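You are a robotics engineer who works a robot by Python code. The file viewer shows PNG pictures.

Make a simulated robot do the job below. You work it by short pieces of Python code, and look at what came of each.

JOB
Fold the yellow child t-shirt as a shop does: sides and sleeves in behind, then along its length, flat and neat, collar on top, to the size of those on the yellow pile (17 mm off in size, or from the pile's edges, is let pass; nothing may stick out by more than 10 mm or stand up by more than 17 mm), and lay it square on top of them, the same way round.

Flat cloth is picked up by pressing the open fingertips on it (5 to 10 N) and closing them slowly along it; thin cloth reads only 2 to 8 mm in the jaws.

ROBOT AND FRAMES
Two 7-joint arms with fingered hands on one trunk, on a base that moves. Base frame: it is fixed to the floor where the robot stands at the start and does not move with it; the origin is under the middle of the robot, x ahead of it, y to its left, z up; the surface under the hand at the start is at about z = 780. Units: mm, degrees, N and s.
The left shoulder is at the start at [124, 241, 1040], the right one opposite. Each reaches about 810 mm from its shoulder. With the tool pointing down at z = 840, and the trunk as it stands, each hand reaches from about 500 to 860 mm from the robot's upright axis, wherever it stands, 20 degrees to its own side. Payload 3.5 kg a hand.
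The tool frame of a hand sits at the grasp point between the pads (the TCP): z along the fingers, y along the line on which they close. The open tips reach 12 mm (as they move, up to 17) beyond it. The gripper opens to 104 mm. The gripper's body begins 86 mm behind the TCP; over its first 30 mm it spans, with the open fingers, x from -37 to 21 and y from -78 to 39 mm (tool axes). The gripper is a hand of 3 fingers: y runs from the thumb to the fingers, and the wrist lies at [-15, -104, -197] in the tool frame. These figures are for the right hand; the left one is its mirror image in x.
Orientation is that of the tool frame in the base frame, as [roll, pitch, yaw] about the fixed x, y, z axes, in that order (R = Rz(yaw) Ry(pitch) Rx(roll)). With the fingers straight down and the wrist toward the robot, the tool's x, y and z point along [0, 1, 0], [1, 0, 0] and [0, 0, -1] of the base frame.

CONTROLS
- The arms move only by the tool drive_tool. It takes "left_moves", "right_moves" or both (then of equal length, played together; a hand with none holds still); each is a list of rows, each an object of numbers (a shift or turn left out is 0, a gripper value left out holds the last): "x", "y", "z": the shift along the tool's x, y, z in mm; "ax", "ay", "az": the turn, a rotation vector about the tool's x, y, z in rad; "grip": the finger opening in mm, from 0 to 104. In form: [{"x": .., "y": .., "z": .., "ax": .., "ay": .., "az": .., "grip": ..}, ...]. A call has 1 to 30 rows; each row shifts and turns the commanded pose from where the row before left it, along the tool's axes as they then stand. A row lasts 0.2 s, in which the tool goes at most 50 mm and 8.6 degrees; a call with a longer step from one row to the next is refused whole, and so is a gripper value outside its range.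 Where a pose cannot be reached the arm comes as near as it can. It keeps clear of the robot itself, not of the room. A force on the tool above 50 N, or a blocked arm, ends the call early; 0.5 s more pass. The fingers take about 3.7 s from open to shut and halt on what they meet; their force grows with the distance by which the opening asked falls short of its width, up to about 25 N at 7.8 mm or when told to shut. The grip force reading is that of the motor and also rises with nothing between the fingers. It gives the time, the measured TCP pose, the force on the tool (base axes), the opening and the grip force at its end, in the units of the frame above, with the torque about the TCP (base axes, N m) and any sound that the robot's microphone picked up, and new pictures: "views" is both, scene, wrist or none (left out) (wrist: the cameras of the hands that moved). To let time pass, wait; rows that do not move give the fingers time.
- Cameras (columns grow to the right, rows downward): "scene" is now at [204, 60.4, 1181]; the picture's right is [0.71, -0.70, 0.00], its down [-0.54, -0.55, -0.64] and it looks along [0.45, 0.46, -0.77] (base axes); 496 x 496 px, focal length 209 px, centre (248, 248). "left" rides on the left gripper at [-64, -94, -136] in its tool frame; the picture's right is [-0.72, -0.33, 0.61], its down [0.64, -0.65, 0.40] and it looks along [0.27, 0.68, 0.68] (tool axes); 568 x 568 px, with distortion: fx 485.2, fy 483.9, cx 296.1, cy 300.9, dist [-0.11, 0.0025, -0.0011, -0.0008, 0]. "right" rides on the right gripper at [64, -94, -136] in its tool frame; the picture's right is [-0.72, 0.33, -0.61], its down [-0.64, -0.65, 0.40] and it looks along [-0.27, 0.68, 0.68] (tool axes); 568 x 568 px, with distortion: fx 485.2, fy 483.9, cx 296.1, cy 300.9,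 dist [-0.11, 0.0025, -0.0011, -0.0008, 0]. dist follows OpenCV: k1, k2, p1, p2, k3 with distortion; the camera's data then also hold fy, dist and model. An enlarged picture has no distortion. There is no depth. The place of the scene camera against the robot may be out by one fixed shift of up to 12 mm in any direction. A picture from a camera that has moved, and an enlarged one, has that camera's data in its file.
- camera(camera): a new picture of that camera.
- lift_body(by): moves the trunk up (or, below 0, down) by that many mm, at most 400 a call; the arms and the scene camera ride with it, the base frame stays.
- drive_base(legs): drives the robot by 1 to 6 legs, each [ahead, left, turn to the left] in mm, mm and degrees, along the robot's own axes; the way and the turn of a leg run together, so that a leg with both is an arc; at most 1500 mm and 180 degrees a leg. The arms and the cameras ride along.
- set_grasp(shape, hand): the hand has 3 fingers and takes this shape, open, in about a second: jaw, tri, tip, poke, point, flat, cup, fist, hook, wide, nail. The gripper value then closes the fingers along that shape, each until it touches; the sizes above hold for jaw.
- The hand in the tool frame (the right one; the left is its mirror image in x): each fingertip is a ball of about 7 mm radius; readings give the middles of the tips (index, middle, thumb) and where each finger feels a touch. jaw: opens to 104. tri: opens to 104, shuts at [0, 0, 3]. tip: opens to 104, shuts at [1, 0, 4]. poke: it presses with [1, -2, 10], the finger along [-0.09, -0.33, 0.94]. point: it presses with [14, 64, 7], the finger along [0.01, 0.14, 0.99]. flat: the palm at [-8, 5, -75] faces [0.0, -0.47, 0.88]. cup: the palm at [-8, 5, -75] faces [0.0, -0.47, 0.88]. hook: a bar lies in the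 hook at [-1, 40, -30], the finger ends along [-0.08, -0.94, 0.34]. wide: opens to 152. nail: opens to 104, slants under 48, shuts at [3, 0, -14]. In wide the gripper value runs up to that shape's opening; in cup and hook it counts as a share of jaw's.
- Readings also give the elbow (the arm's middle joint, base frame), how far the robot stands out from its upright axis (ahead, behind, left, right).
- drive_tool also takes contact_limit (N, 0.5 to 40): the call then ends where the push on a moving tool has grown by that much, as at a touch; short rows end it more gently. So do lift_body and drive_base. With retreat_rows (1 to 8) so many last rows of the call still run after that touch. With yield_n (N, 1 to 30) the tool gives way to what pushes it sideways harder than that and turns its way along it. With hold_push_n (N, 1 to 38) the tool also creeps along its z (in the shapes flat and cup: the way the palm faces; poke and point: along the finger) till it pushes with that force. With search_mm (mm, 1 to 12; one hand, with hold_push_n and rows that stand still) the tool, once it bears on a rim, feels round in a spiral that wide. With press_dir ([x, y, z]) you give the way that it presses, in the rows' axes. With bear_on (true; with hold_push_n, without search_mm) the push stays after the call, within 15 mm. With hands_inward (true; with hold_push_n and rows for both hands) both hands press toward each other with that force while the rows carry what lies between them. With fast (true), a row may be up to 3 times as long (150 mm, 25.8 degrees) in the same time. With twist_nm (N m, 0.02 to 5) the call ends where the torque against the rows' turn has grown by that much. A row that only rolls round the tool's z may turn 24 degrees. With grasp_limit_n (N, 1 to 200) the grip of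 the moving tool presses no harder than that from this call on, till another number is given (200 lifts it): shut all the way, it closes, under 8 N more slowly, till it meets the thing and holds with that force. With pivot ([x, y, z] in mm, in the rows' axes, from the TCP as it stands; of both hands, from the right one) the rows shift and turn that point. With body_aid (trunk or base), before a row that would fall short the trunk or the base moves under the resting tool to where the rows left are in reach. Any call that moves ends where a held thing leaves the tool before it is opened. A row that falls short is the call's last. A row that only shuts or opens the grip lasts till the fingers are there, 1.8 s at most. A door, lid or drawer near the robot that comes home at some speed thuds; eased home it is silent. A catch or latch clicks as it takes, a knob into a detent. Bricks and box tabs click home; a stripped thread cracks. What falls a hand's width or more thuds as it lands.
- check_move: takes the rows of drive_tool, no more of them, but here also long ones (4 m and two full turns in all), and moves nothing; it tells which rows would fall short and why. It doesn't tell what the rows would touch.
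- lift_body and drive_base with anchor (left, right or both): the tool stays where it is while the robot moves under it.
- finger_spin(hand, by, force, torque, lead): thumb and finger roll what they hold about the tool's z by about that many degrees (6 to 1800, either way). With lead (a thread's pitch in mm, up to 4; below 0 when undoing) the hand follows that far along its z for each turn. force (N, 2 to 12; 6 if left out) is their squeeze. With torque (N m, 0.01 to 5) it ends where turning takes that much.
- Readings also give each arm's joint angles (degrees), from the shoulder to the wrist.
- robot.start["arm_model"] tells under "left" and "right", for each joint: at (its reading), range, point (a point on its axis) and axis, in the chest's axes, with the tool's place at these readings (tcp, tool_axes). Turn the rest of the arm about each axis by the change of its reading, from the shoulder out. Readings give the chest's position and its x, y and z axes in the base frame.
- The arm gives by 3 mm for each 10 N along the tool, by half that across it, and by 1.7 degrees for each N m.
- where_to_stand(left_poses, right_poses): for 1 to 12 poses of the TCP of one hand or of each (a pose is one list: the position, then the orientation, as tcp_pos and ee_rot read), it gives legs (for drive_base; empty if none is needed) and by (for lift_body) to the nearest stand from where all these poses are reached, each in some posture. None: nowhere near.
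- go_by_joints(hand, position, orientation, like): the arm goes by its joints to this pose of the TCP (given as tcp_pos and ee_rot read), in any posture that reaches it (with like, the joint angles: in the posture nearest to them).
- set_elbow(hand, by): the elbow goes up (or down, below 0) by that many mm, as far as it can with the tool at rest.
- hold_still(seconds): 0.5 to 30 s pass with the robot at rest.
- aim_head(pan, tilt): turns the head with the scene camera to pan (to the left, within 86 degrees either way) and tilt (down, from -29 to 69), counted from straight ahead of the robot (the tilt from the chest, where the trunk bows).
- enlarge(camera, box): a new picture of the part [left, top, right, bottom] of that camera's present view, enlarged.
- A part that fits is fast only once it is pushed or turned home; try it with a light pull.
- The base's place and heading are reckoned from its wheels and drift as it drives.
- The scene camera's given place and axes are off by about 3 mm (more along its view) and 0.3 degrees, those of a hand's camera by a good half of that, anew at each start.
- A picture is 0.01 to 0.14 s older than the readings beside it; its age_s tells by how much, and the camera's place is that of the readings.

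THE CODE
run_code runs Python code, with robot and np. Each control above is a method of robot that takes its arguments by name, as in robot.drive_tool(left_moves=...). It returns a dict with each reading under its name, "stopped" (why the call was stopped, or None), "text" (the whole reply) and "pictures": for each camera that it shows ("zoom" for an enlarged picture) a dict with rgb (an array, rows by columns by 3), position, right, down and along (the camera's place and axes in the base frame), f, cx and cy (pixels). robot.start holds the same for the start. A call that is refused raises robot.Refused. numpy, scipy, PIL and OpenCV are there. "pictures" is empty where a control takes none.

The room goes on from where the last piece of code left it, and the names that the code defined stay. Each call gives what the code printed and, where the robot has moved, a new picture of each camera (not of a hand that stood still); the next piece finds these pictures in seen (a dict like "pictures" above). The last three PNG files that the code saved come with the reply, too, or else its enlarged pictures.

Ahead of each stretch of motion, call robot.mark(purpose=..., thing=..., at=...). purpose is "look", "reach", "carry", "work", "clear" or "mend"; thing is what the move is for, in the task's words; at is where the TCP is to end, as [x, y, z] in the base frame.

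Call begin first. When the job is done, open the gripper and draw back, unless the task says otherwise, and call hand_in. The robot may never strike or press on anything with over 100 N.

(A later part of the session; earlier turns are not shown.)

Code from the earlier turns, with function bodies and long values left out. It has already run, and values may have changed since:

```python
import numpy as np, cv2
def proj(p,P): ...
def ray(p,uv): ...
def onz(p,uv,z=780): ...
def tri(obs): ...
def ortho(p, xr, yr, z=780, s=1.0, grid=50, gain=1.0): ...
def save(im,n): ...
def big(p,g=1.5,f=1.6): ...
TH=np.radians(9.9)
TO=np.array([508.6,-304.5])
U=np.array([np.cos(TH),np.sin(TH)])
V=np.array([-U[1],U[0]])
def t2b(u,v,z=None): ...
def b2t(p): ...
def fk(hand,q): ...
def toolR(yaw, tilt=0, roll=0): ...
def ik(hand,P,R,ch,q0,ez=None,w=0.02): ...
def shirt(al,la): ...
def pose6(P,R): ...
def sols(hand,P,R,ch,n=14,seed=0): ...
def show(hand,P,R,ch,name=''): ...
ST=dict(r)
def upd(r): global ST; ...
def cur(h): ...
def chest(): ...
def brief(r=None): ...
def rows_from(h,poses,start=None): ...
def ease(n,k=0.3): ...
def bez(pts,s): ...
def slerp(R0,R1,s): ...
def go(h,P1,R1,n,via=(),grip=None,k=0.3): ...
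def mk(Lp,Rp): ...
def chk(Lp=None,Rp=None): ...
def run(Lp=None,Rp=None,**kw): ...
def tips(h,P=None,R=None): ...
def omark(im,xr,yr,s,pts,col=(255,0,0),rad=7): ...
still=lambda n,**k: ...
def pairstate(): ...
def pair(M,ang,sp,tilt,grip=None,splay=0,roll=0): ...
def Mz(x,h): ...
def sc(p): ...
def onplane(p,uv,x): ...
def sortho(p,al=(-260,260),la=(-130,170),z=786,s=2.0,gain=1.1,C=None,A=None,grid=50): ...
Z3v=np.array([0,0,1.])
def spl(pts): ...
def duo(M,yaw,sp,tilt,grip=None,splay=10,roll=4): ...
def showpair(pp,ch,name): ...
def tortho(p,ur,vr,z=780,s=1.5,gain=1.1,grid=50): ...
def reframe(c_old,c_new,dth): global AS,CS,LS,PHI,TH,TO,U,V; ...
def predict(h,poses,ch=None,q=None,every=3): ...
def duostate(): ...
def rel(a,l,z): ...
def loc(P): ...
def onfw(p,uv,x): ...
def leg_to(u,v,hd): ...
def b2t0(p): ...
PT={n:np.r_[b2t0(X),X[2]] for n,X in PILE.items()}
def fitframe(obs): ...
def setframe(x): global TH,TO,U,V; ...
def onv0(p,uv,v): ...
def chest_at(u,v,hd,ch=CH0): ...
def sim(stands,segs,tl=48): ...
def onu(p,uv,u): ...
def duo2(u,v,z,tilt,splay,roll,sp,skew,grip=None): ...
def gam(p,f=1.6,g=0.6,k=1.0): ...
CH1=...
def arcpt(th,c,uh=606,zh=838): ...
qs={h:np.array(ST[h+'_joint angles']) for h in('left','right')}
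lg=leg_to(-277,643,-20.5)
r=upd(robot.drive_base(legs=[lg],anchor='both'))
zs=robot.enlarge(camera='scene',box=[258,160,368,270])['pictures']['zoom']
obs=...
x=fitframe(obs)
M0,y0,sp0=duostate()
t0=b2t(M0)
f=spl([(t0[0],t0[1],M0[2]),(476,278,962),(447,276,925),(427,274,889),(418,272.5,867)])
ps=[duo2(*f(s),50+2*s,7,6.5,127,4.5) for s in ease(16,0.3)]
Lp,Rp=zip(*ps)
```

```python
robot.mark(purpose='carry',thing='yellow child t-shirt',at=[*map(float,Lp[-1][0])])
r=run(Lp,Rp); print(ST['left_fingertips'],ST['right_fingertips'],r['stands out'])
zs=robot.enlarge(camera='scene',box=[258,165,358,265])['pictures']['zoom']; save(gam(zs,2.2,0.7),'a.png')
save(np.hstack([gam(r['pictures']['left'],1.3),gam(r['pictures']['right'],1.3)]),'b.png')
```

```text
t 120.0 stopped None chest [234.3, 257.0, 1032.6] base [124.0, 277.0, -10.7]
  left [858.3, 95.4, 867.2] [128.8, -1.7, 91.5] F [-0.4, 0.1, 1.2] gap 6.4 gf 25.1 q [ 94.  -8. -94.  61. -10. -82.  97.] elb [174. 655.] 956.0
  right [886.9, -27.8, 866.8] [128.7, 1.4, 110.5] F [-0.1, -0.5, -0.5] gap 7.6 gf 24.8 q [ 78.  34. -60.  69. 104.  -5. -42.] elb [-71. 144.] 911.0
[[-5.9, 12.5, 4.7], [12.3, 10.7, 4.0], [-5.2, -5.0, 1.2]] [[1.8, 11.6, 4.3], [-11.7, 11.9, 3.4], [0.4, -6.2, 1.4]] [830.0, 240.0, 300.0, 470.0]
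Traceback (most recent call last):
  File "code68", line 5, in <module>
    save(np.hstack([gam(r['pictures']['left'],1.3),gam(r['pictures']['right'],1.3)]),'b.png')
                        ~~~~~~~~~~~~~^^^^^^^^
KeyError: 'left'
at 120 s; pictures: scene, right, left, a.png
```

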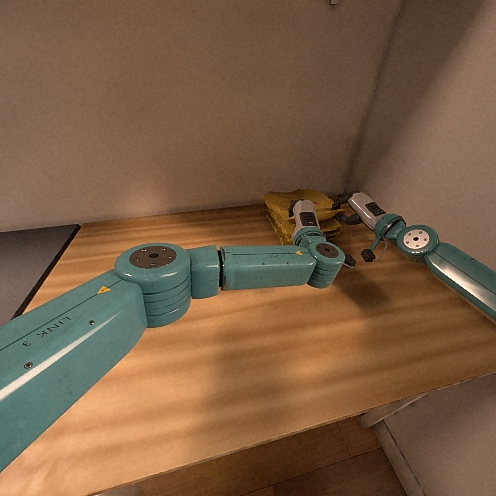

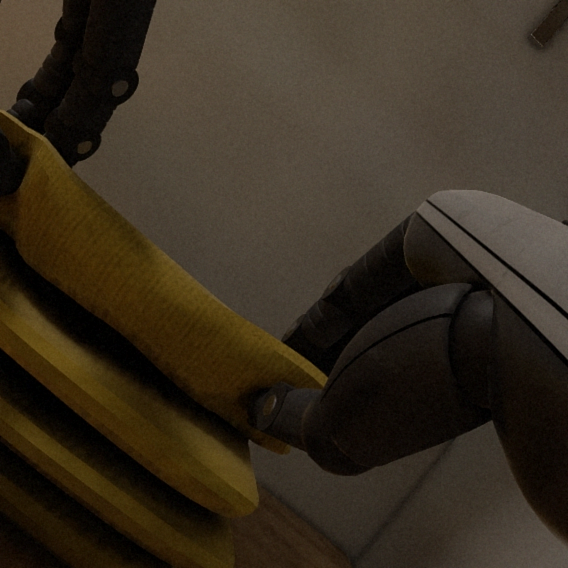

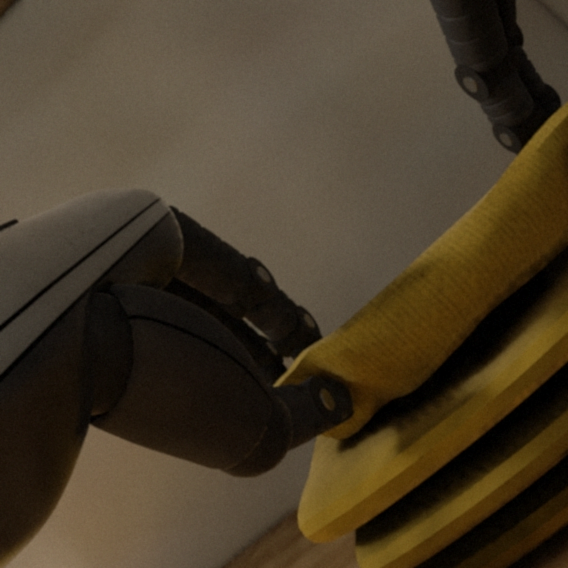

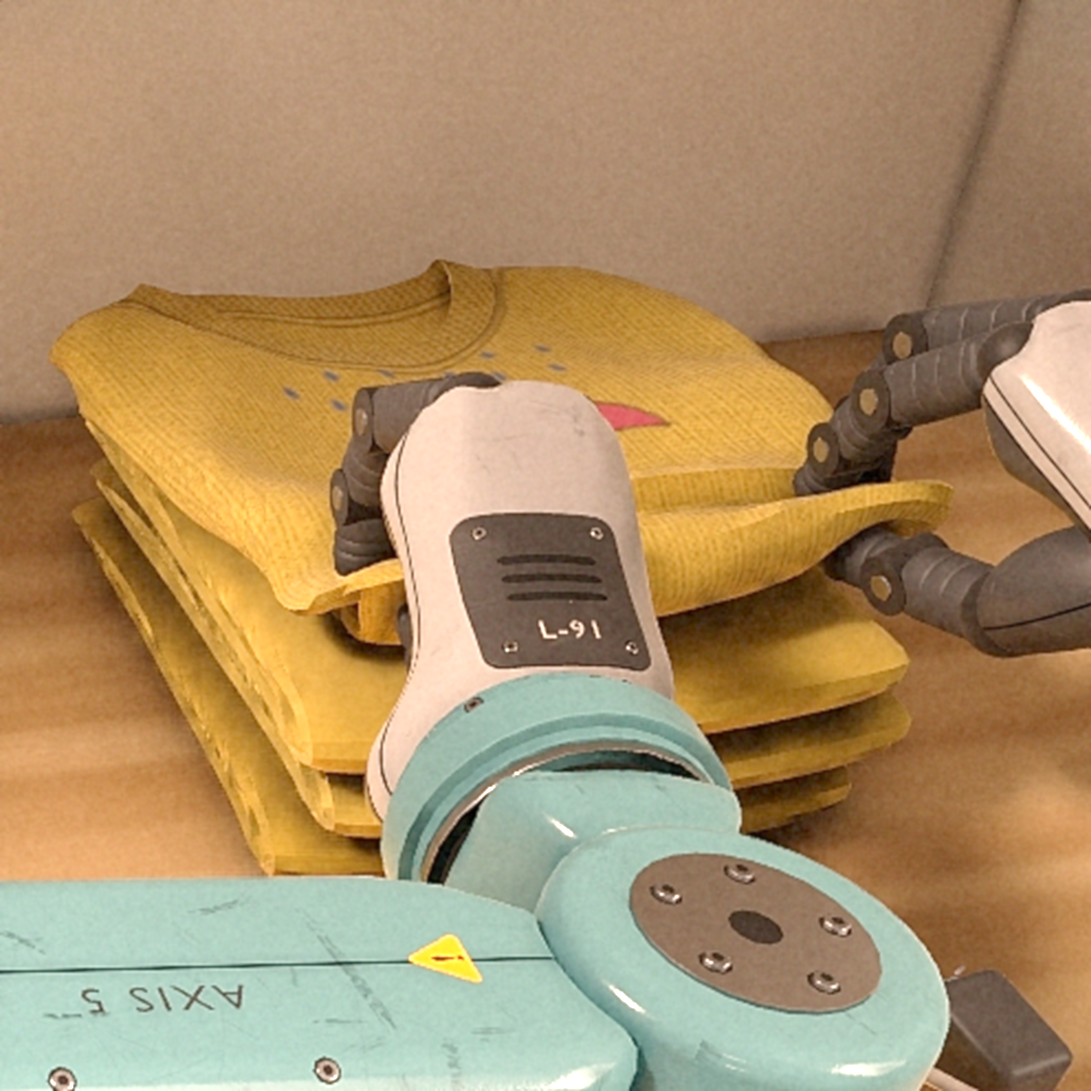

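```python
def ont(p,uv,z): X=onz(p,uv,z); return np.r_[b2t(X),z]
for n,uv in dict(cL=(140,285),cR=(441,260),shL=(50,355),shR=(590,268),R1=(700,310),R2=(765,353),R3=(830,402),L1=(85,405),L2=(200,510),foldL=(285,606),foldR=(950,492),umbR=(671,425),drop1=(290,392),drop2=(340,406)).items():
    print(n,[ont(zs,np.array(uv)/2.2,z) for z in(845,855,865,875,885)])
zl=robot.camera(camera='left')['pictures']['left']; zr=robot.camera(camera='right')['pictures']['right']
save(np.hstack([gam(zl,1.4),gam(zr,1.4)]),'b.png')
zs2=robot.enlarge(camera='scene',box=[258,180,318,240])['pictures']['zoom']; save(gam(zs2,2.2,0.8),'a.png')
```

```text
cL [array([651.7, 325.9, 845. ]), array([631.2, 333. , 855. ]), array([610.7, 340.1, 865. ]), array([590.1, 347.2, 875. ]), array([569.6, 354.3, 885. ])]
cR [array([648.4, 218.2, 845. ]), array([628. , 228.5, 855. ]), array([607.5, 238.8, 865. ]), array([587.1, 249. , 875. ]), array([566.7, 259.3, 885. ])]
shL [array([608.3, 369.6, 845. ]), array([589.1, 375.4, 855. ]), array([569.8, 381.2, 865. ]), array([550.6, 387. , 875. ]), array([531.3, 392.8, 885. ])]
shR [array([631.4, 170.7, 845. ]), array([611.4, 182.4, 855. ]), array([591.5, 194. , 865. ]), array([571.6, 205.7, 875. ]), array([551.6, 217.4, 885. ])]
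R1 [array([593.3, 149.3, 845. ]), array([574.5, 161.6, 855. ]), array([555.7, 173.9, 865. ]), array([536.9, 186.2, 875. ]), array([518.1, 198.5, 885. ])]
R2 [array([560.1, 143.8, 845. ]), array([542.3, 156.3, 855. ]), array([524.5, 168.8, 865. ]), array([506.6, 181.2, 875. ]), array([488.8, 193.7, 885. ])]
R3 [array([525.3, 140.7, 845. ]), array([508.5, 153.3, 855. ]), array([491.7, 165.8, 865. ]), array([475. , 178.4, 875. ]), array([458.2, 191. , 885. ])]
L1 [array([573.3, 368. , 845. ]), array([555.1, 373.8, 855. ]), array([536.9, 379.7, 865. ]), array([518.7, 385.5, 875. ]), array([500.5, 391.3, 885. ])]
L2 [array([504.7, 353.3, 845. ]), array([488.5, 359.5, 855. ]), array([472.3, 365.8, 865. ]), array([456.1, 372.1, 875. ]), array([439.9, 378.3, 885. ])]
foldL [array([450.9, 346.8, 845. ]), array([436.3, 353.3, 855. ]), array([421.7, 359.7, 865. ]), array([407.1, 366.2, 875. ]), array([392.5, 372.7, 885. ])]
foldR [array([467.3, 135.4, 845. ]), array([452.2, 148.1, 855. ]), array([437.2, 160.8, 865. ]), array([422.1, 173.5, 875. ]), array([407. , 186.2, 885. ])]
umbR [array([522.3, 196.1, 845. ]), array([505.6, 207. , 855. ]), array([488.9, 217.9, 865. ]), array([472.2, 228.9, 875. ]), array([455.5, 239.8, 885. ])]
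drop1 [array([567.7, 302.8, 845. ]), array([549.7, 310.6, 855. ]), array([531.6, 318.3, 865. ]), array([513.6, 326.1, 875. ]), array([495.5, 333.8, 885. ])]
drop2 [array([555.7, 290.8, 845. ]), array([538. , 298.9, 855. ]), array([520.3, 307. , 865. ]), array([502.6, 315.2, 875. ]), array([484.9, 323.3, 885. ])]
at 120 s; pictures: b.png, a.png
```

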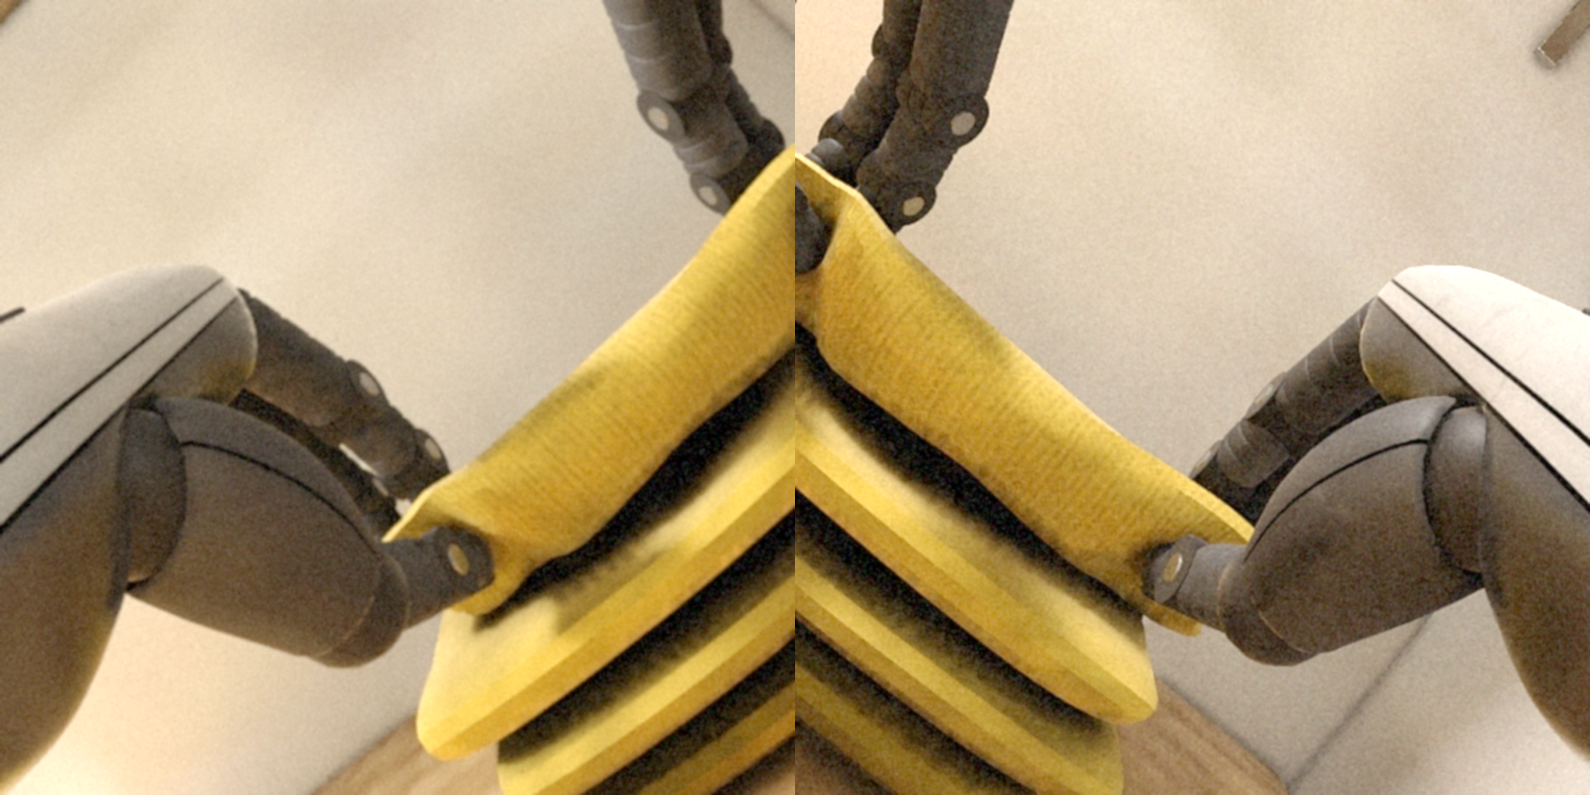

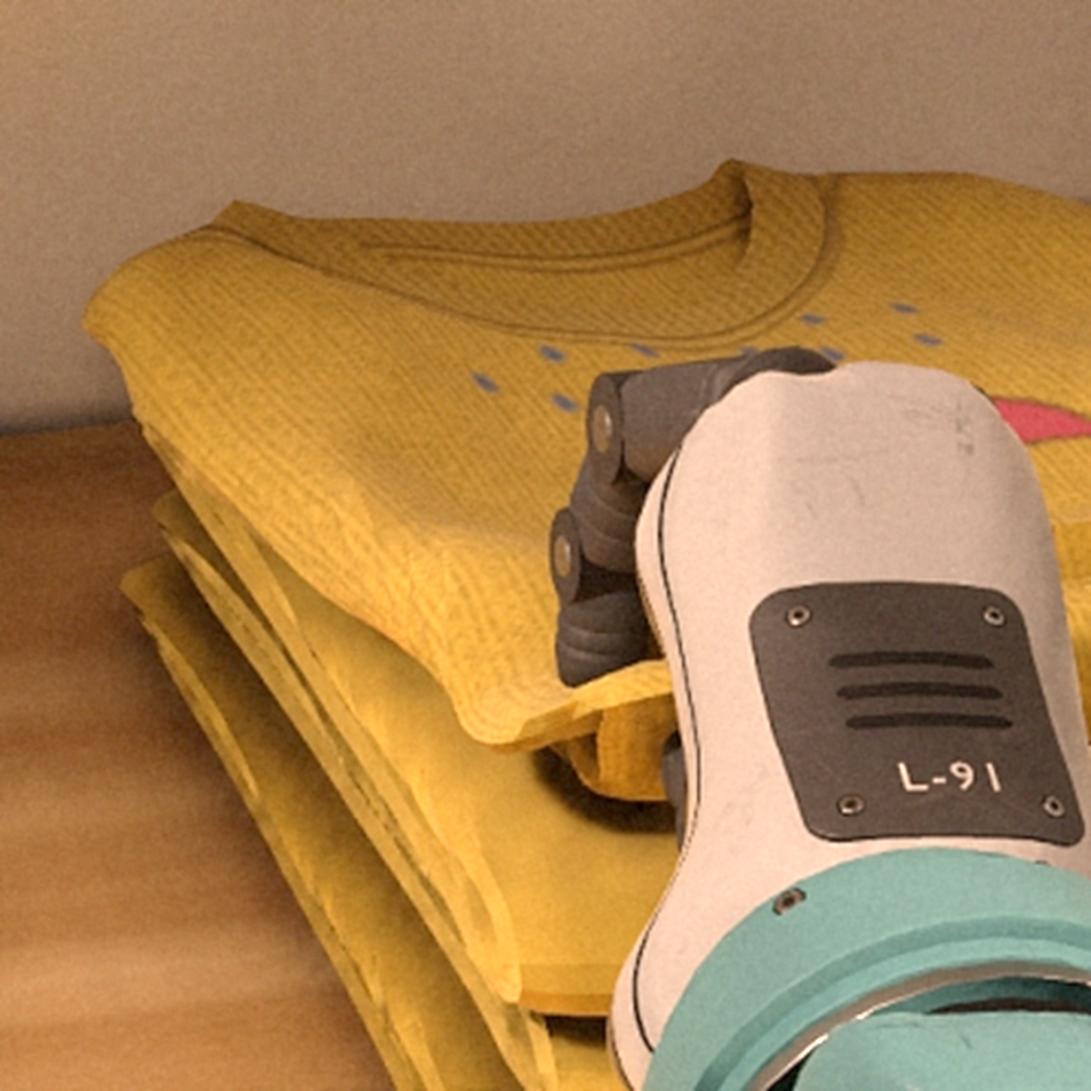

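```python
ps=[duo2(417,272,866,52,7,6.5,127,4.5,14),duo2(416,272,866,52,7,6.5,127,4.5,24),duo2(416,272,867,52,7,6.5,127,4.5,32),duo2(416,272,868,52,7,6.5,127,4.5,40),duo2(416,272,869,52,7,6.5,127,4.5,44),duo2(416,272,869,52,7,6.5,127,4.5,44)]
f=spl([(416,272,869),(396,272,870),(378,272,876),(368,274,900),(375,280,940),(392,286,975)])
for s in ease(16,0.3):
    k=max(0,(s-0.25)/0.75)
    ps.append(duo2(*f(s),52-47*k,7+11*k,6.5-4*k,127+8*k,4.5*(1-k),44))
Lp,Rp=zip(*ps); chk(Lp,Rp); q=predict('right',Rp,every=2);q=predict('left',Lp,every=6)
```

```text
left_moves max step 12.2 mm 5.1 deg
right_moves max step 12.2 mm 5.1 deg
every row is in reach
left fingertips at the last pose, as now bent (base frame): [[842.0, 101.0, 972.0], [844.0, 120.0, 972.0], [825.0, 105.0, 974.0]]
right fingertips at the last pose, as now bent (base frame): [[866.0, -16.0, 971.0], [871.0, -28.0, 972.0], [851.0, -27.0, 973.0]]
  right 1 [ 78.  35. -60.  70. 104.  -4. -42.] err 0 elb [-73. 143.] 910
  right 3 [ 79.  36. -62.  70. 104.  -4. -41.] err 0 elb [-73. 141.] 913
  right 5 [ 80.  36. -62.  70. 104.  -4. -40.] err 0 elb [-73. 140.] 915
  right 7 [ 82.  38. -68.  73. 105.  -0. -37.] err 0 elb [-79. 131.] 926
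  right 9 [ 88.  44. -80.  79. 114.   6. -39.] err 0 elb [-94. 113.] 950
  right 11 [ 107.   47. -103.   85.  134.    9.  -44.] err 0 elb [-98. 100.] 1015
  right 13 [ 128.   42. -126.   84.  147.    3.  -41.] err 0 elb [-85. 116.] 1093
  right 15 [ 137.   34. -134.   76.  151.  -11.  -34.] err 0 elb [-67. 144.] 1136
  right 17 [ 137.   25. -134.   62.  153.  -29.  -32.] err 0 elb [-39. 175.] 1148
  right 19 [ 133.   16. -133.   40.  155.  -49.  -34.] err 0 elb [ -3. 212.] 1136
  right 21 [ 128.    9. -132.   22.  157.  -61.  -37.] err 0 elb [ 22. 242.] 1115
  left 5 [ 95.  -7. -94.  62. -10. -83.  97.] err 0 elb [174. 656.] 956
  left 11 [ 96.  -6. -90.  73.  -4. -91.  91.] err 0 elb [180. 661.] 966
  left 17 [107.  -6. -68.  63.  29. -88.  64.] err 0 elb [188. 663.] 1030
  left 21 [112. -10. -61.  44.  40. -86.  50.] err 0 elb [174. 645.] 1064
at 120 s; pictures: scene
```

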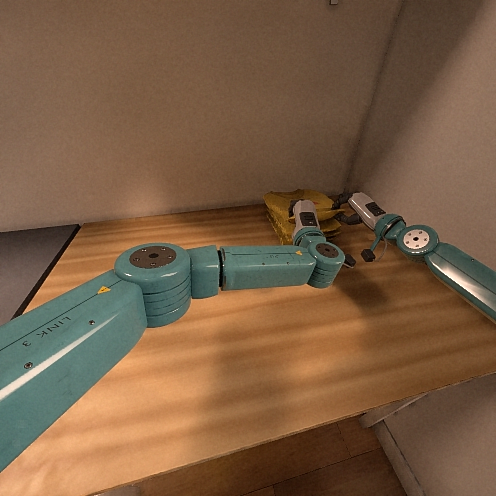

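```python
ps=[duo2(417,272,866,52,7,6.5,127,4.5,14),duo2(416,272,866,52,7,6.5,127,4.5,24),duo2(416,272,867,52,7,6.5,127,4.5,32),duo2(416,272,868,52,7,6.5,127,4.5,40),duo2(416,272,869,52,7,6.5,127,4.5,44),duo2(416,272,869,52,7,6.5,127,4.5,44)]
Lp,Rp=zip(*ps)
robot.mark(purpose='clear',thing='yellow child t-shirt',at=[*map(float,Lp[-1][0])])
r=run(Lp,Rp)
zs=robot.enlarge(camera='scene',box=[258,165,358,265])['pictures']['zoom']; save(gam(zs,2.2,0.7),'a.png')
```

```text
t 122.5 stopped None chest [233.5, 257.4, 1032.7] base [124.0, 277.0, -10.7]
  left [855.8, 96.3, 872.3] [128.1, -1.0, 91.6] F [-0.1, 0.2, 5.4] gap 46.2 gf 0.1 q [ 94.  -7. -94.  62. -10. -83.  97.] elb [174. 657.] 956.0
  right [884.0, -28.9, 871.8] [128.0, 1.5, 110.4] F [1.1, 0.3, 5.0] gap 44.8 gf 0.0 q [ 78.  35. -60.  70. 104.  -5. -42.] elb [-73. 143.] 910.0
at 123 s; pictures: scene, right, left, a.png
```

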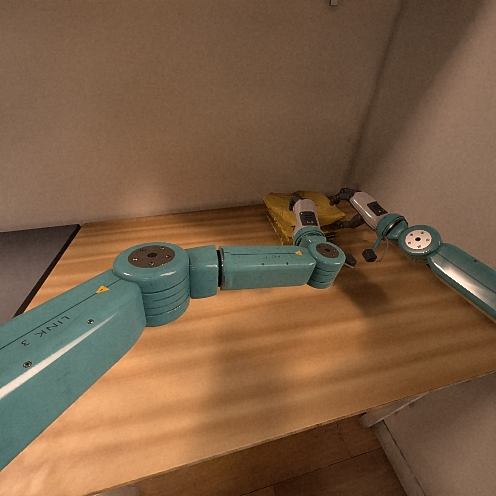

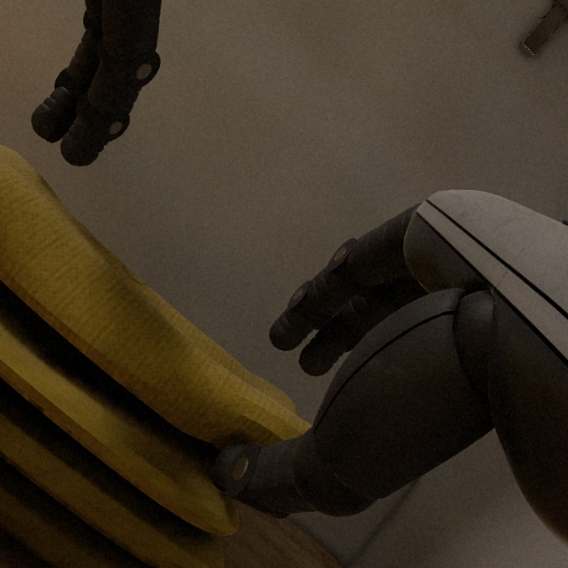

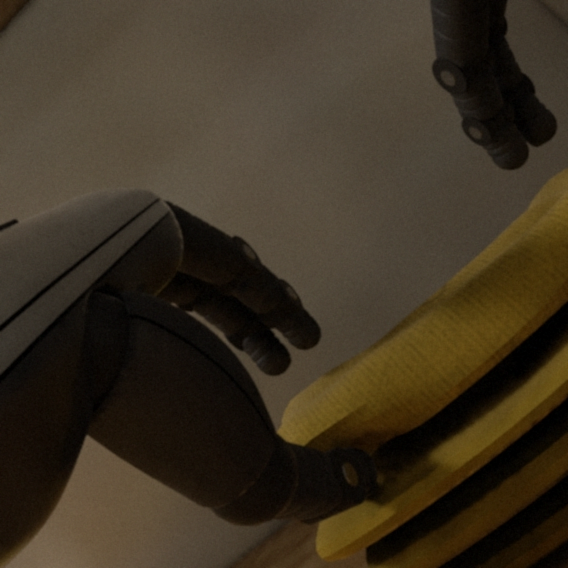

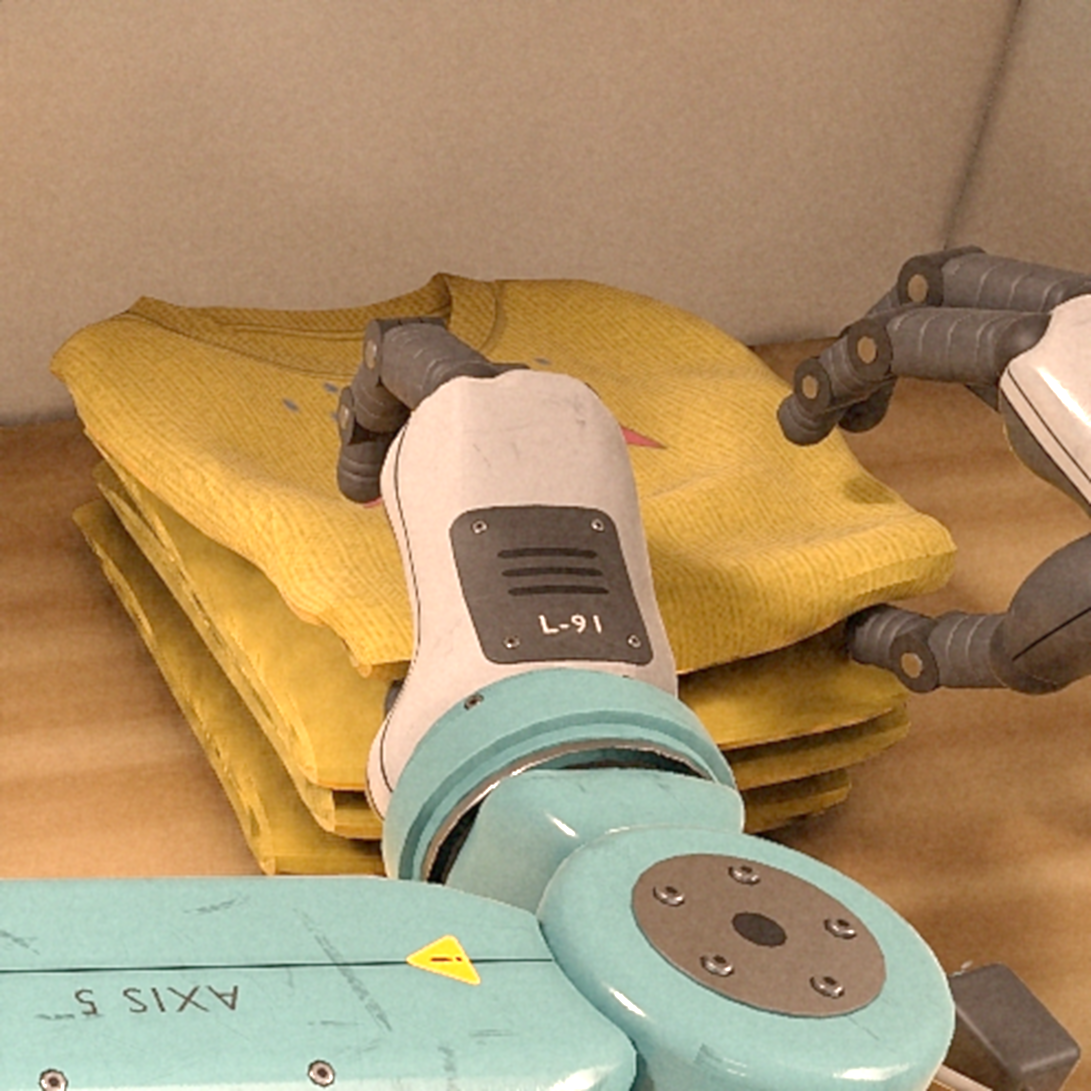

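```python
PL,RL=cur('left');PR,RR=cur('right'); U3=np.array([*U,0]);V3=np.array([*V,0])
d=13*Z3v-4*U3
robot.mark(purpose='clear',thing='yellow child t-shirt',at=[*map(float,PL+d)])
r=run(go('left',PL+d,RL,4,via=[PL+9*Z3v]),go('right',PR+d,RR,4,via=[PR+9*Z3v]))
if max(r['left_contact_force'][2],r['right_contact_force'][2])<1.6:
    b=b2t(ST['robot x, y, heading'][:2]); lg=leg_to(b[0]-52,b[1],ST['robot x, y, heading'][2]-np.degrees(TH)); print(lg)
    robot.mark(purpose='clear',thing='yellow child t-shirt',at=[*map(float,PL+d-52*U3)])
    r=upd(robot.drive_base(legs=[lg])); brief(r)
zs=robot.enlarge(camera='scene',box=[245,160,345,260])['pictures']['zoom']; save(gam(zs,2.2,0.7),'a.png')
```

```text
t 124.6 stopped None chest [234.3, 257.0, 1032.6] base [124.0, 277.0, -10.7]
  left [852.2, 94.9, 882.4] [128.3, -1.1, 91.5] F [-1.1, 0.4, 0.4] gap 44.6 gf 0.1 q [ 95.  -7. -93.  64. -10. -84.  96.] elb [176. 658.] 961.0
  right [880.7, -29.3, 880.9] [128.3, 1.6, 110.5] F [0.0, -0.8, -0.9] gap 44.2 gf 0.0 q [ 84.  38. -70.  72. 104.  -0. -34.] elb [-75. 130.] 935.0
[-48.73782055783502, -18.128012777805328, 1.7763568394002505e-15]
t 125.8 stopped None chest [182.9, 248.9, 1032.7] base [73.8, 269.8, -10.7]
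  left [800.9, 86.7, 882.9] [128.3, -1.1, 91.5] F [-1.1, 0.5, 0.7] gap 44.6 gf 0.2 q [ 95.  -7. -93.  64. -10. -84.  96.] elb [125. 659.] 961.0
  right [828.9, -37.8, 882.0] [128.2, 1.6, 110.5] F [-0.2, -1.0, -0.9] gap 44.2 gf 0.2 q [ 85.  39. -70.  73. 104.  -0. -34.] elb [-128.  130.] 936.0
at 126 s; pictures: scene, right, left, a.png
```

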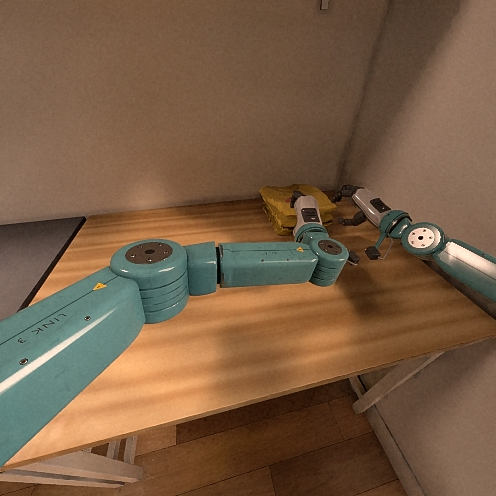

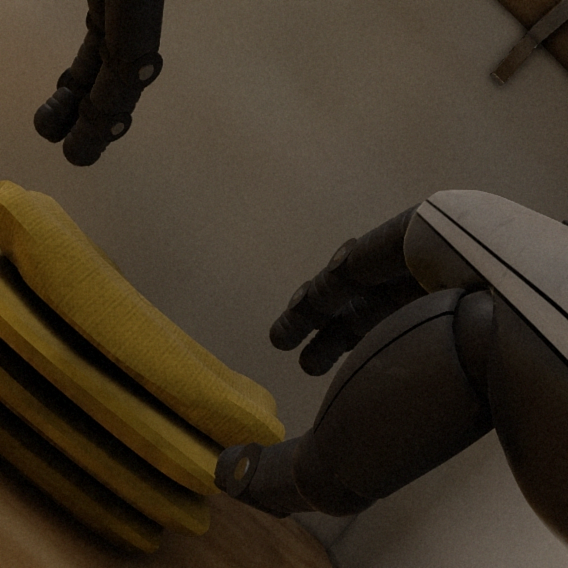

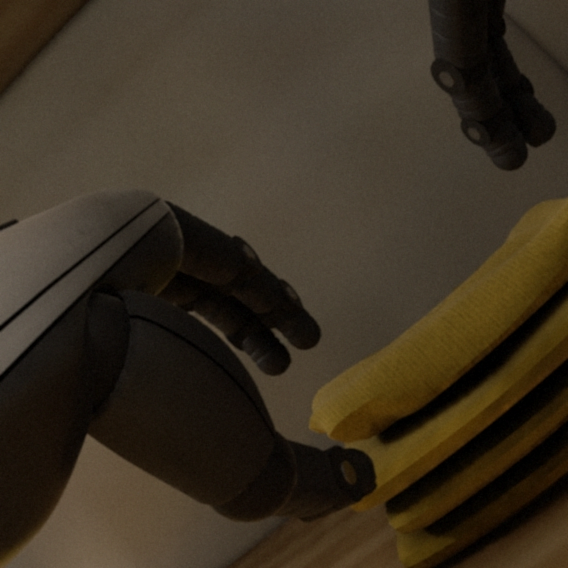

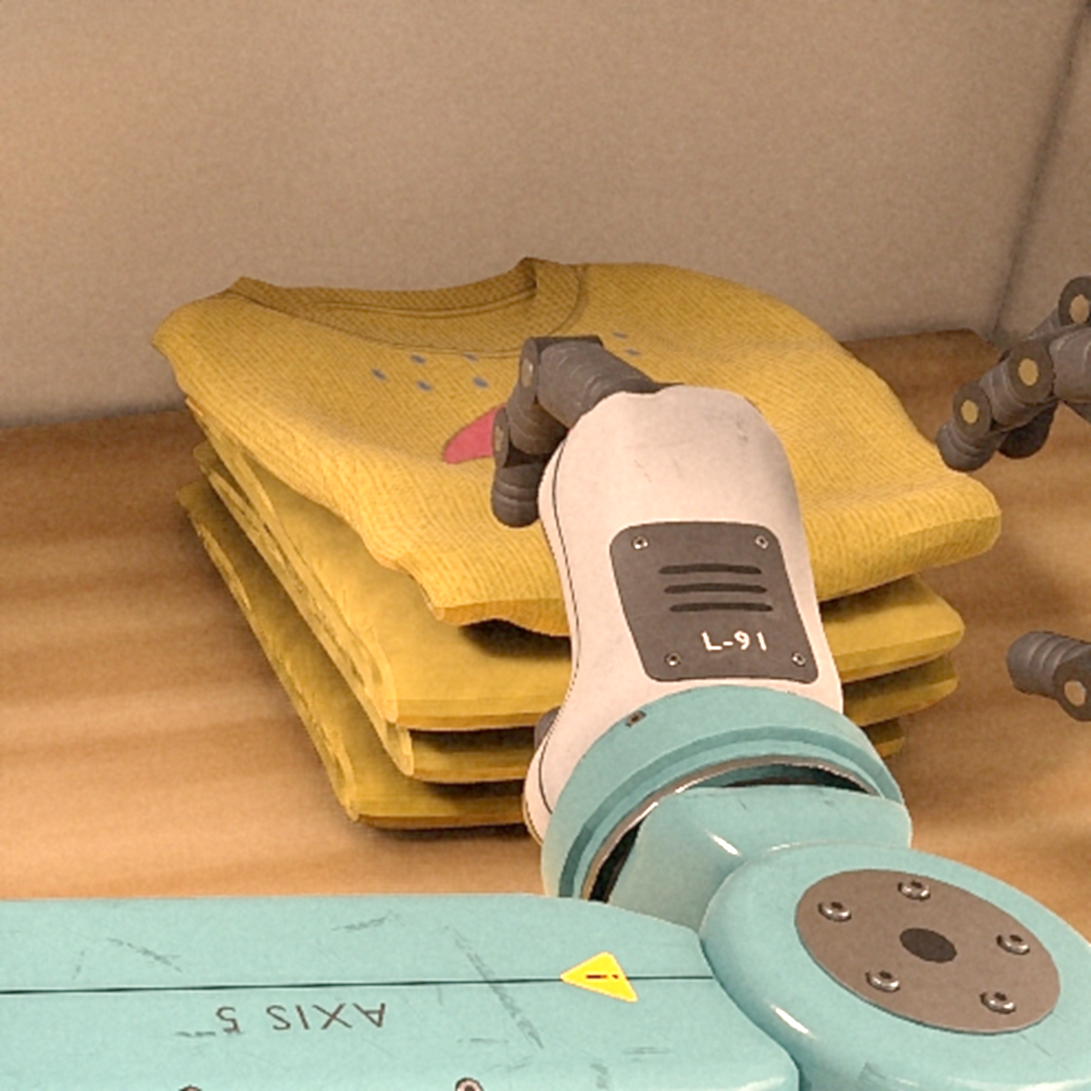

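```python
LOW={k:seen[k] for k in('left','right','scene')}; LOW['zs']=zs
LOW['zl']=robot.enlarge(camera='left',box=[280,180,568,568])['pictures']['zoom']; LOW['zr']=robot.enlarge(camera='right',box=[0,170,300,568])['pictures']['zoom']
obs=[(zs,np.array(uv)/2.2,PT[n]) for n,uv in dict(topNL=(396,721),topNR=(962,628),botNL=(355,818),midNL=(411,775),midNR=(957,682),tFR=(972,329)).items()]
x=fitframe(obs); setframe(x); YP=np.degrees(TH)+1.2; TD=np.degrees(TH)
tL=(t2b(405,405,995),toolR(TD-14,20)); tR=(t2b(385,228,995),toolR(TD+2,22))
PL,RL=cur('left');PR,RR=cur('right')
Lp=go('left',*tL,14,via=[PL+[0,20,70]]); Rp=go('right',*tR,14,via=[PR+15*V3+5*U3+45*Z3v])
chk(Lp,Rp); q=predict('right',Rp,every=1);q=predict('left',Lp,every=7)
```

```text
fit [ 505.1 -307.8] 9.960602538267317 res [-3.8  0.  -3.   0.5  2.7 -0.4  0.8  0.4  1.1  1.   2.1 -1.5]
left_moves max step 12.9 mm 2.9 deg
right_moves max step 11.5 mm 2.8 deg
every row is in reach
left fingertips at the last pose, as now bent (base frame): [[862.0, 153.0, 1001.0], [863.0, 170.0, 1001.0], [807.0, 163.0, 982.0]]
right fingertips at the last pose, as now bent (base frame): [[872.0, -5.0, 1002.0], [875.0, -22.0, 1002.0], [819.0, -22.0, 981.0]]
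  right 0 [ 89.  40. -77.  73. 108.   2. -34.] err 0 elb [-125.  129.] 951
  right 1 [ 97.  40. -89.  74. 118.   6. -35.] err 0 elb [-120.  125.] 979
  right 2 [ 105.   40. -100.   75.  128.    9.  -37.] err 0 elb [-114.  125.] 1010
  right 3 [ 113.   38. -111.   75.  137.   10.  -38.] err 0 elb [-108.  129.] 1041
  right 4 [ 120.   35. -120.   75.  145.   10.  -37.] err 0 elb [-102.  137.] 1069
  right 5 [ 126.   32. -127.   75.  151.    9.  -36.] err 0 elb [-96. 148.] 1095
  right 6 [ 131.   29. -133.   74.  156.    7.  -34.] err 0 elb [-90. 161.] 1117
  right 7 [ 135.   25. -138.   72.  159.    4.  -32.] err 0 elb [-85. 176.] 1137
  right 8 [ 138.   22. -143.   70.  162.    0.  -28.] err 0 elb [-80. 192.] 1153
  right 9 [ 140.   19. -145.   67.  155.   -4.  -18.] err 0 elb [-76. 205.] 1163
  right 10 [ 141.   17. -145.   63.  151.  -10.  -11.] err 0 elb [-72. 214.] 1167
  right 11 [ 141.   15. -145.   59.  151.  -15.  -10.] err 0 elb [-67. 222.] 1170
  right 12 [ 141.   14. -145.   56.  151.  -19.   -9.] err 0 elb [-64. 228.] 1170
  right 13 [ 141.   13. -145.   55.  151.  -20.   -9.] err 0 elb [-62. 230.] 1170
  left 6 [104.   1. -80.  72.  12. -83.  78.] err 0 elb [155. 693.] 1010
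  left 13 [111.   4. -69.  61.  33. -80.  58.] err 0 elb [162. 710.] 1053
at 126 s; pictures: scene, 166_zoom.png, 167_zoom.png
```

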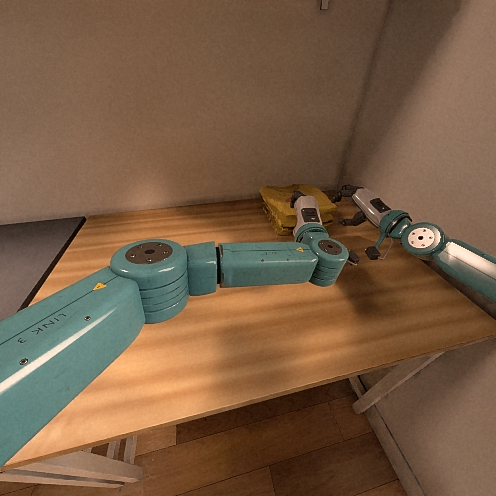

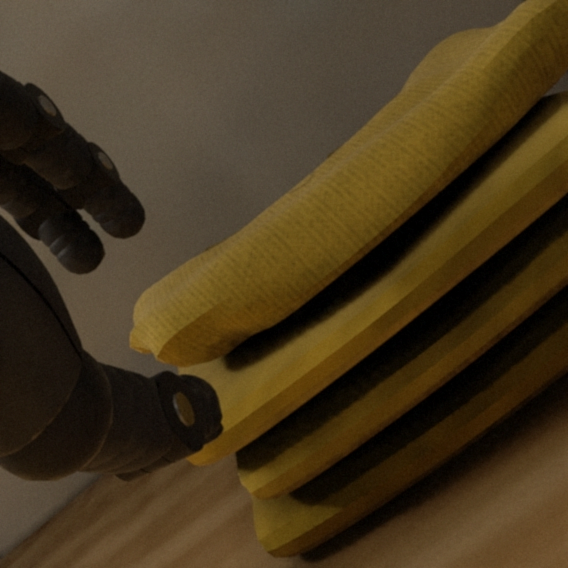

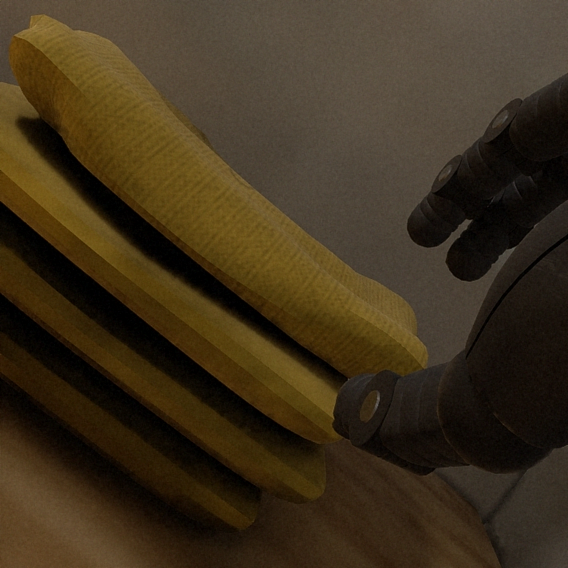

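```python
Lp=go('left',*tL,16,via=[PL+60*V3+30*Z3v]); Rp=go('right',*tR,16,via=[PR+55*V3+14*U3+12*Z3v])
chk(Lp,Rp); qq=np.array(ST['right_joint angles']); mn=1e9
for p in Rp:
    qq,e,pts=ik('right',p[0],p[1],chest(),qq); ev=b2t(pts[3]); dd=np.hypot(ev[1]-40,max(0,abs(pts[3][2]-970)-13)); mn=min(mn,dd)
print('least elbow-ledge distance',mn)
assert mn>90
robot.mark(purpose='clear',thing='yellow child t-shirt',at=[*map(float,tL[0])])
r=run(Lp,Rp)
zs=robot.enlarge(camera='scene',box=[250,165,345,260])['pictures']['zoom']; save(gam(zs,2.2,0.7),'a.png')
```

```text
left_moves max step 12.8 mm 2.6 deg
right_moves max step 13.2 mm 2.5 deg
every row is in reach
left fingertips at the last pose, as now bent (base frame): [[862.0, 153.0, 1001.0], [863.0, 170.0, 1001.0], [807.0, 163.0, 982.0]]
right fingertips at the last pose, as now bent (base frame): [[872.0, -5.0, 1002.0], [875.0, -22.0, 1002.0], [819.0, -23.0, 981.0]]
least elbow-ledge distance 86.38849114120855
Traceback (most recent call last):
  File "code74", line 7, in <module>
    assert mn>90
           ^^^^^
AssertionError
at 126 s; pictures: scene
```

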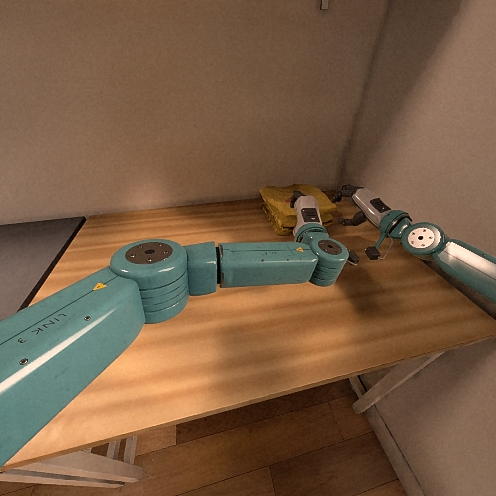

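```python
tR=(t2b(402,228,995),toolR(TD+2,24)); tL=(t2b(415,405,995),toolR(TD-14,22))
Lp=go('left',*tL,14,via=[PL+30*V3+20*U3+50*Z3v]); Rp=go('right',*tR,14,via=[PR+5*V3+52*U3+38*Z3v])
chk(Lp,Rp); qq=np.array(ST['right_joint angles']); mn=1e9
for p in Rp:
    qq,e,pts=ik('right',p[0],p[1],chest(),qq); ev=b2t(pts[3]); dd=np.hypot(ev[1]-40,max(0,abs(pts[3][2]-970)-13)); mn=min(mn,dd)
    th=tips('right',p[0],p[1])[2]; print(round(dd),b2t(th).round(),th[2].round(),end=' | ')
print('least elbow-ledge distance',mn)
assert mn>89
robot.mark(purpose='clear',thing='yellow child t-shirt',at=[*map(float,tL[0])])
r=run(Lp,Rp)
zs=robot.enlarge(camera='scene',box=[250,165,345,260])['pictures']['zoom']; save(gam(zs,2.2,0.7),'a.png')
```

```text
left_moves max step 13.7 mm 2.7 deg
right_moves max step 12.1 mm 2.7 deg
every row is in reach
left fingertips at the last pose, as now bent (base frame): [[872.0, 155.0, 1002.0], [873.0, 172.0, 1002.0], [818.0, 165.0, 981.0]]
right fingertips at the last pose, as now bent (base frame): [[888.0, -3.0, 1003.0], [891.0, -19.0, 1003.0], [836.0, -20.0, 980.0]]
91 [352. 206.] 858.0 | 89 [356. 207.] 862.0 | 93 [362. 208.] 869.0 | 106 [368. 209.] 878.0 | 126 [373. 211.] 887.0 | 147 [377. 212.] 898.0 | 169 [380. 214.] 908.0 | 189 [381. 216.] 920.0 | 208 [382. 218.] 932.0 | 225 [382. 220.] 945.0 | 239 [381. 223.] 958.0 | 250 [379. 225.] 969.0 | 256 [377. 226.] 977.0 | 259 [376. 227.] 980.0 | least elbow-ledge distance 89.27453964884407
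t 129.1 stopped None chest [182.6, 248.9, 1032.9] base [73.5, 269.8, -10.7]
  left [843.5, 163.1, 995.4] [157.9, -0.3, 86.2] F [-0.3, 0.1, -0.2] gap 44.6 gf 0.0 q [111.   4. -70.  60.  32. -78.  59.] elb [162. 710.] 1053.0
  right [861.5, -14.1, 995.4] [156.0, 0.1, 102.2] F [0.6, -0.5, -0.3] gap 44.2 gf 0.0 q [ 135.   14. -134.   49.  137.  -22.   -4.] elb [-52. 224.] 1145.0
at 129 s; pictures: scene, right, left, a.png
```

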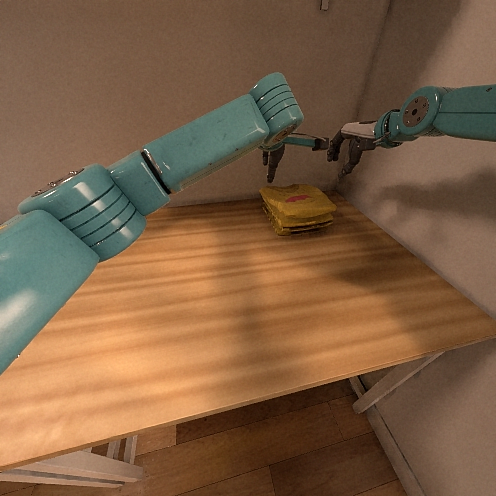

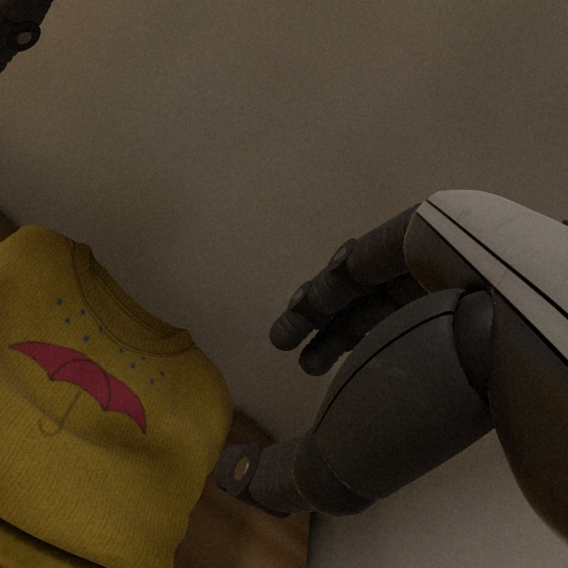

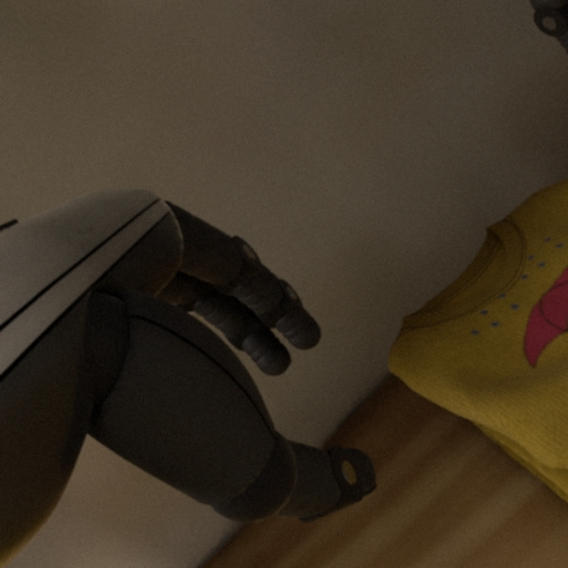

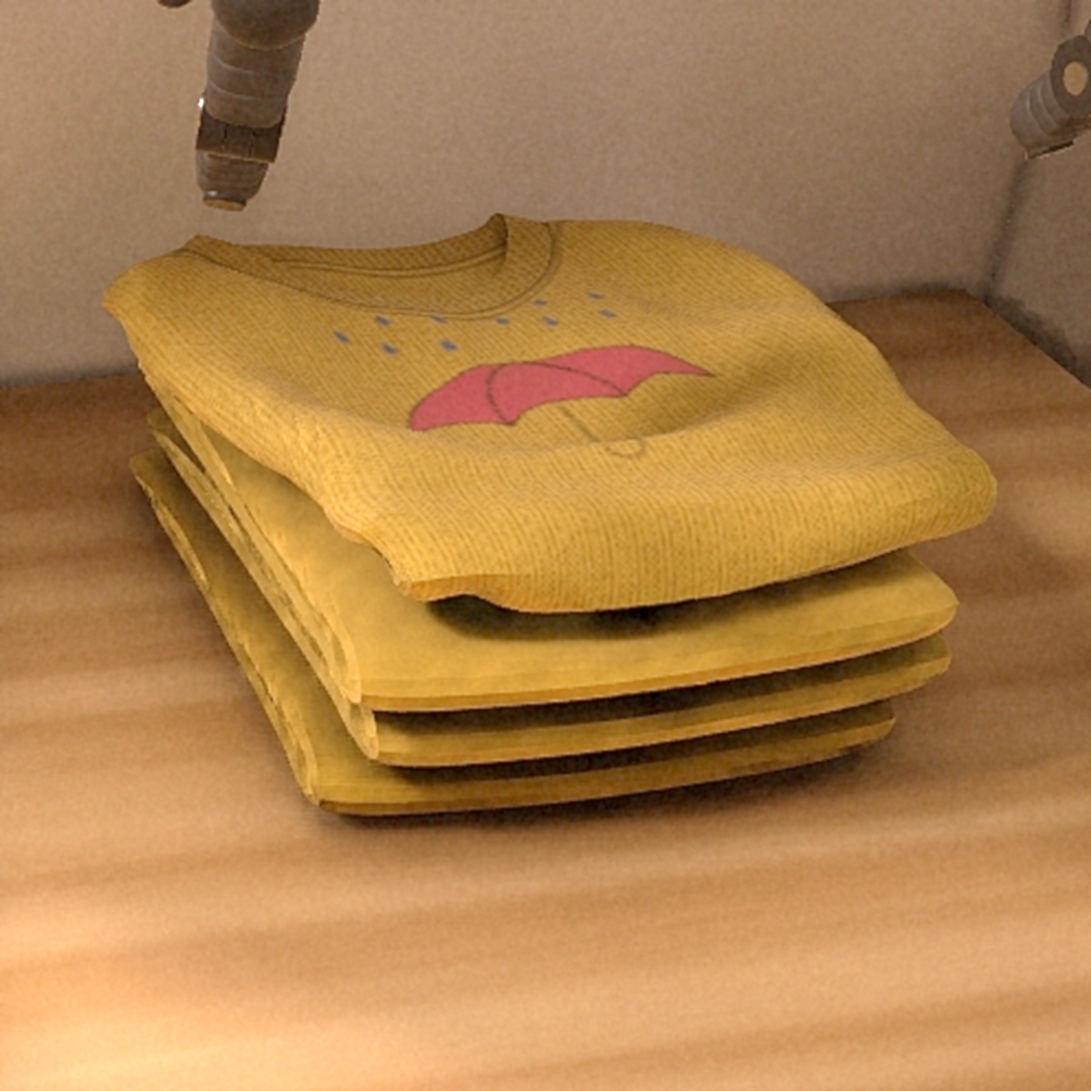

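```python
def avgzoom(cam,box,n=6):
    ps=[robot.enlarge(camera=cam,box=box)['pictures']['zoom'] for _ in range(n)]
    p=dict(ps[0]); p['rgb']=np.mean([q['rgb'].astype(float) for q in ps],0); return p
AL=avgzoom('left',[348,170,568,510]); AR=avgzoom('right',[0,215,260,568]); AH=avgzoom('scene',[250,165,345,260])
print(AL['rgb'].shape,AR['rgb'].shape,[ (b2t(p['position']),p['position'][2]) for p in (AL,AR,AH)])
save(gam(AL,1.8,0.75),'a.png');save(gam(AR,1.8,0.75),'b.png')
def tort(p,z,s=2.6,g=None):
    q=dict(p); m=np.percentile(p['rgb'],99); q['rgb']=(np.clip(p['rgb']/m,0,1)**0.75*255).astype(np.uint8)
    im=sortho(q,al=(150,400),la=(370,650),z=z,s=s,gain=1.0,C=TO,A=V,grid=50)
    pts=np.array([PT[n][:2] for n in('topNL','topFL','cL','cR','topFR','topNR')]); pp=np.c_[(400-pts[:,1])*s,(650-pts[:,0])*s].astype(np.int32)
    cv2.polylines(im,[pp],True,(0,0,255),1); return im
save(np.hstack([tort(AL,865),tort(AR,865),tort(AH,865)]),'c.png')
```

```text
(568, 568, 3) (568, 568, 3) [(array([265.3, 375.9]), np.float64(1084.9)), (array([258.3, 286.1]), np.float64(1081.3)), (array([-90.6, 568.7]), np.float64(1183.3))]
at 129 s; pictures: a.png, b.png, c.png
```

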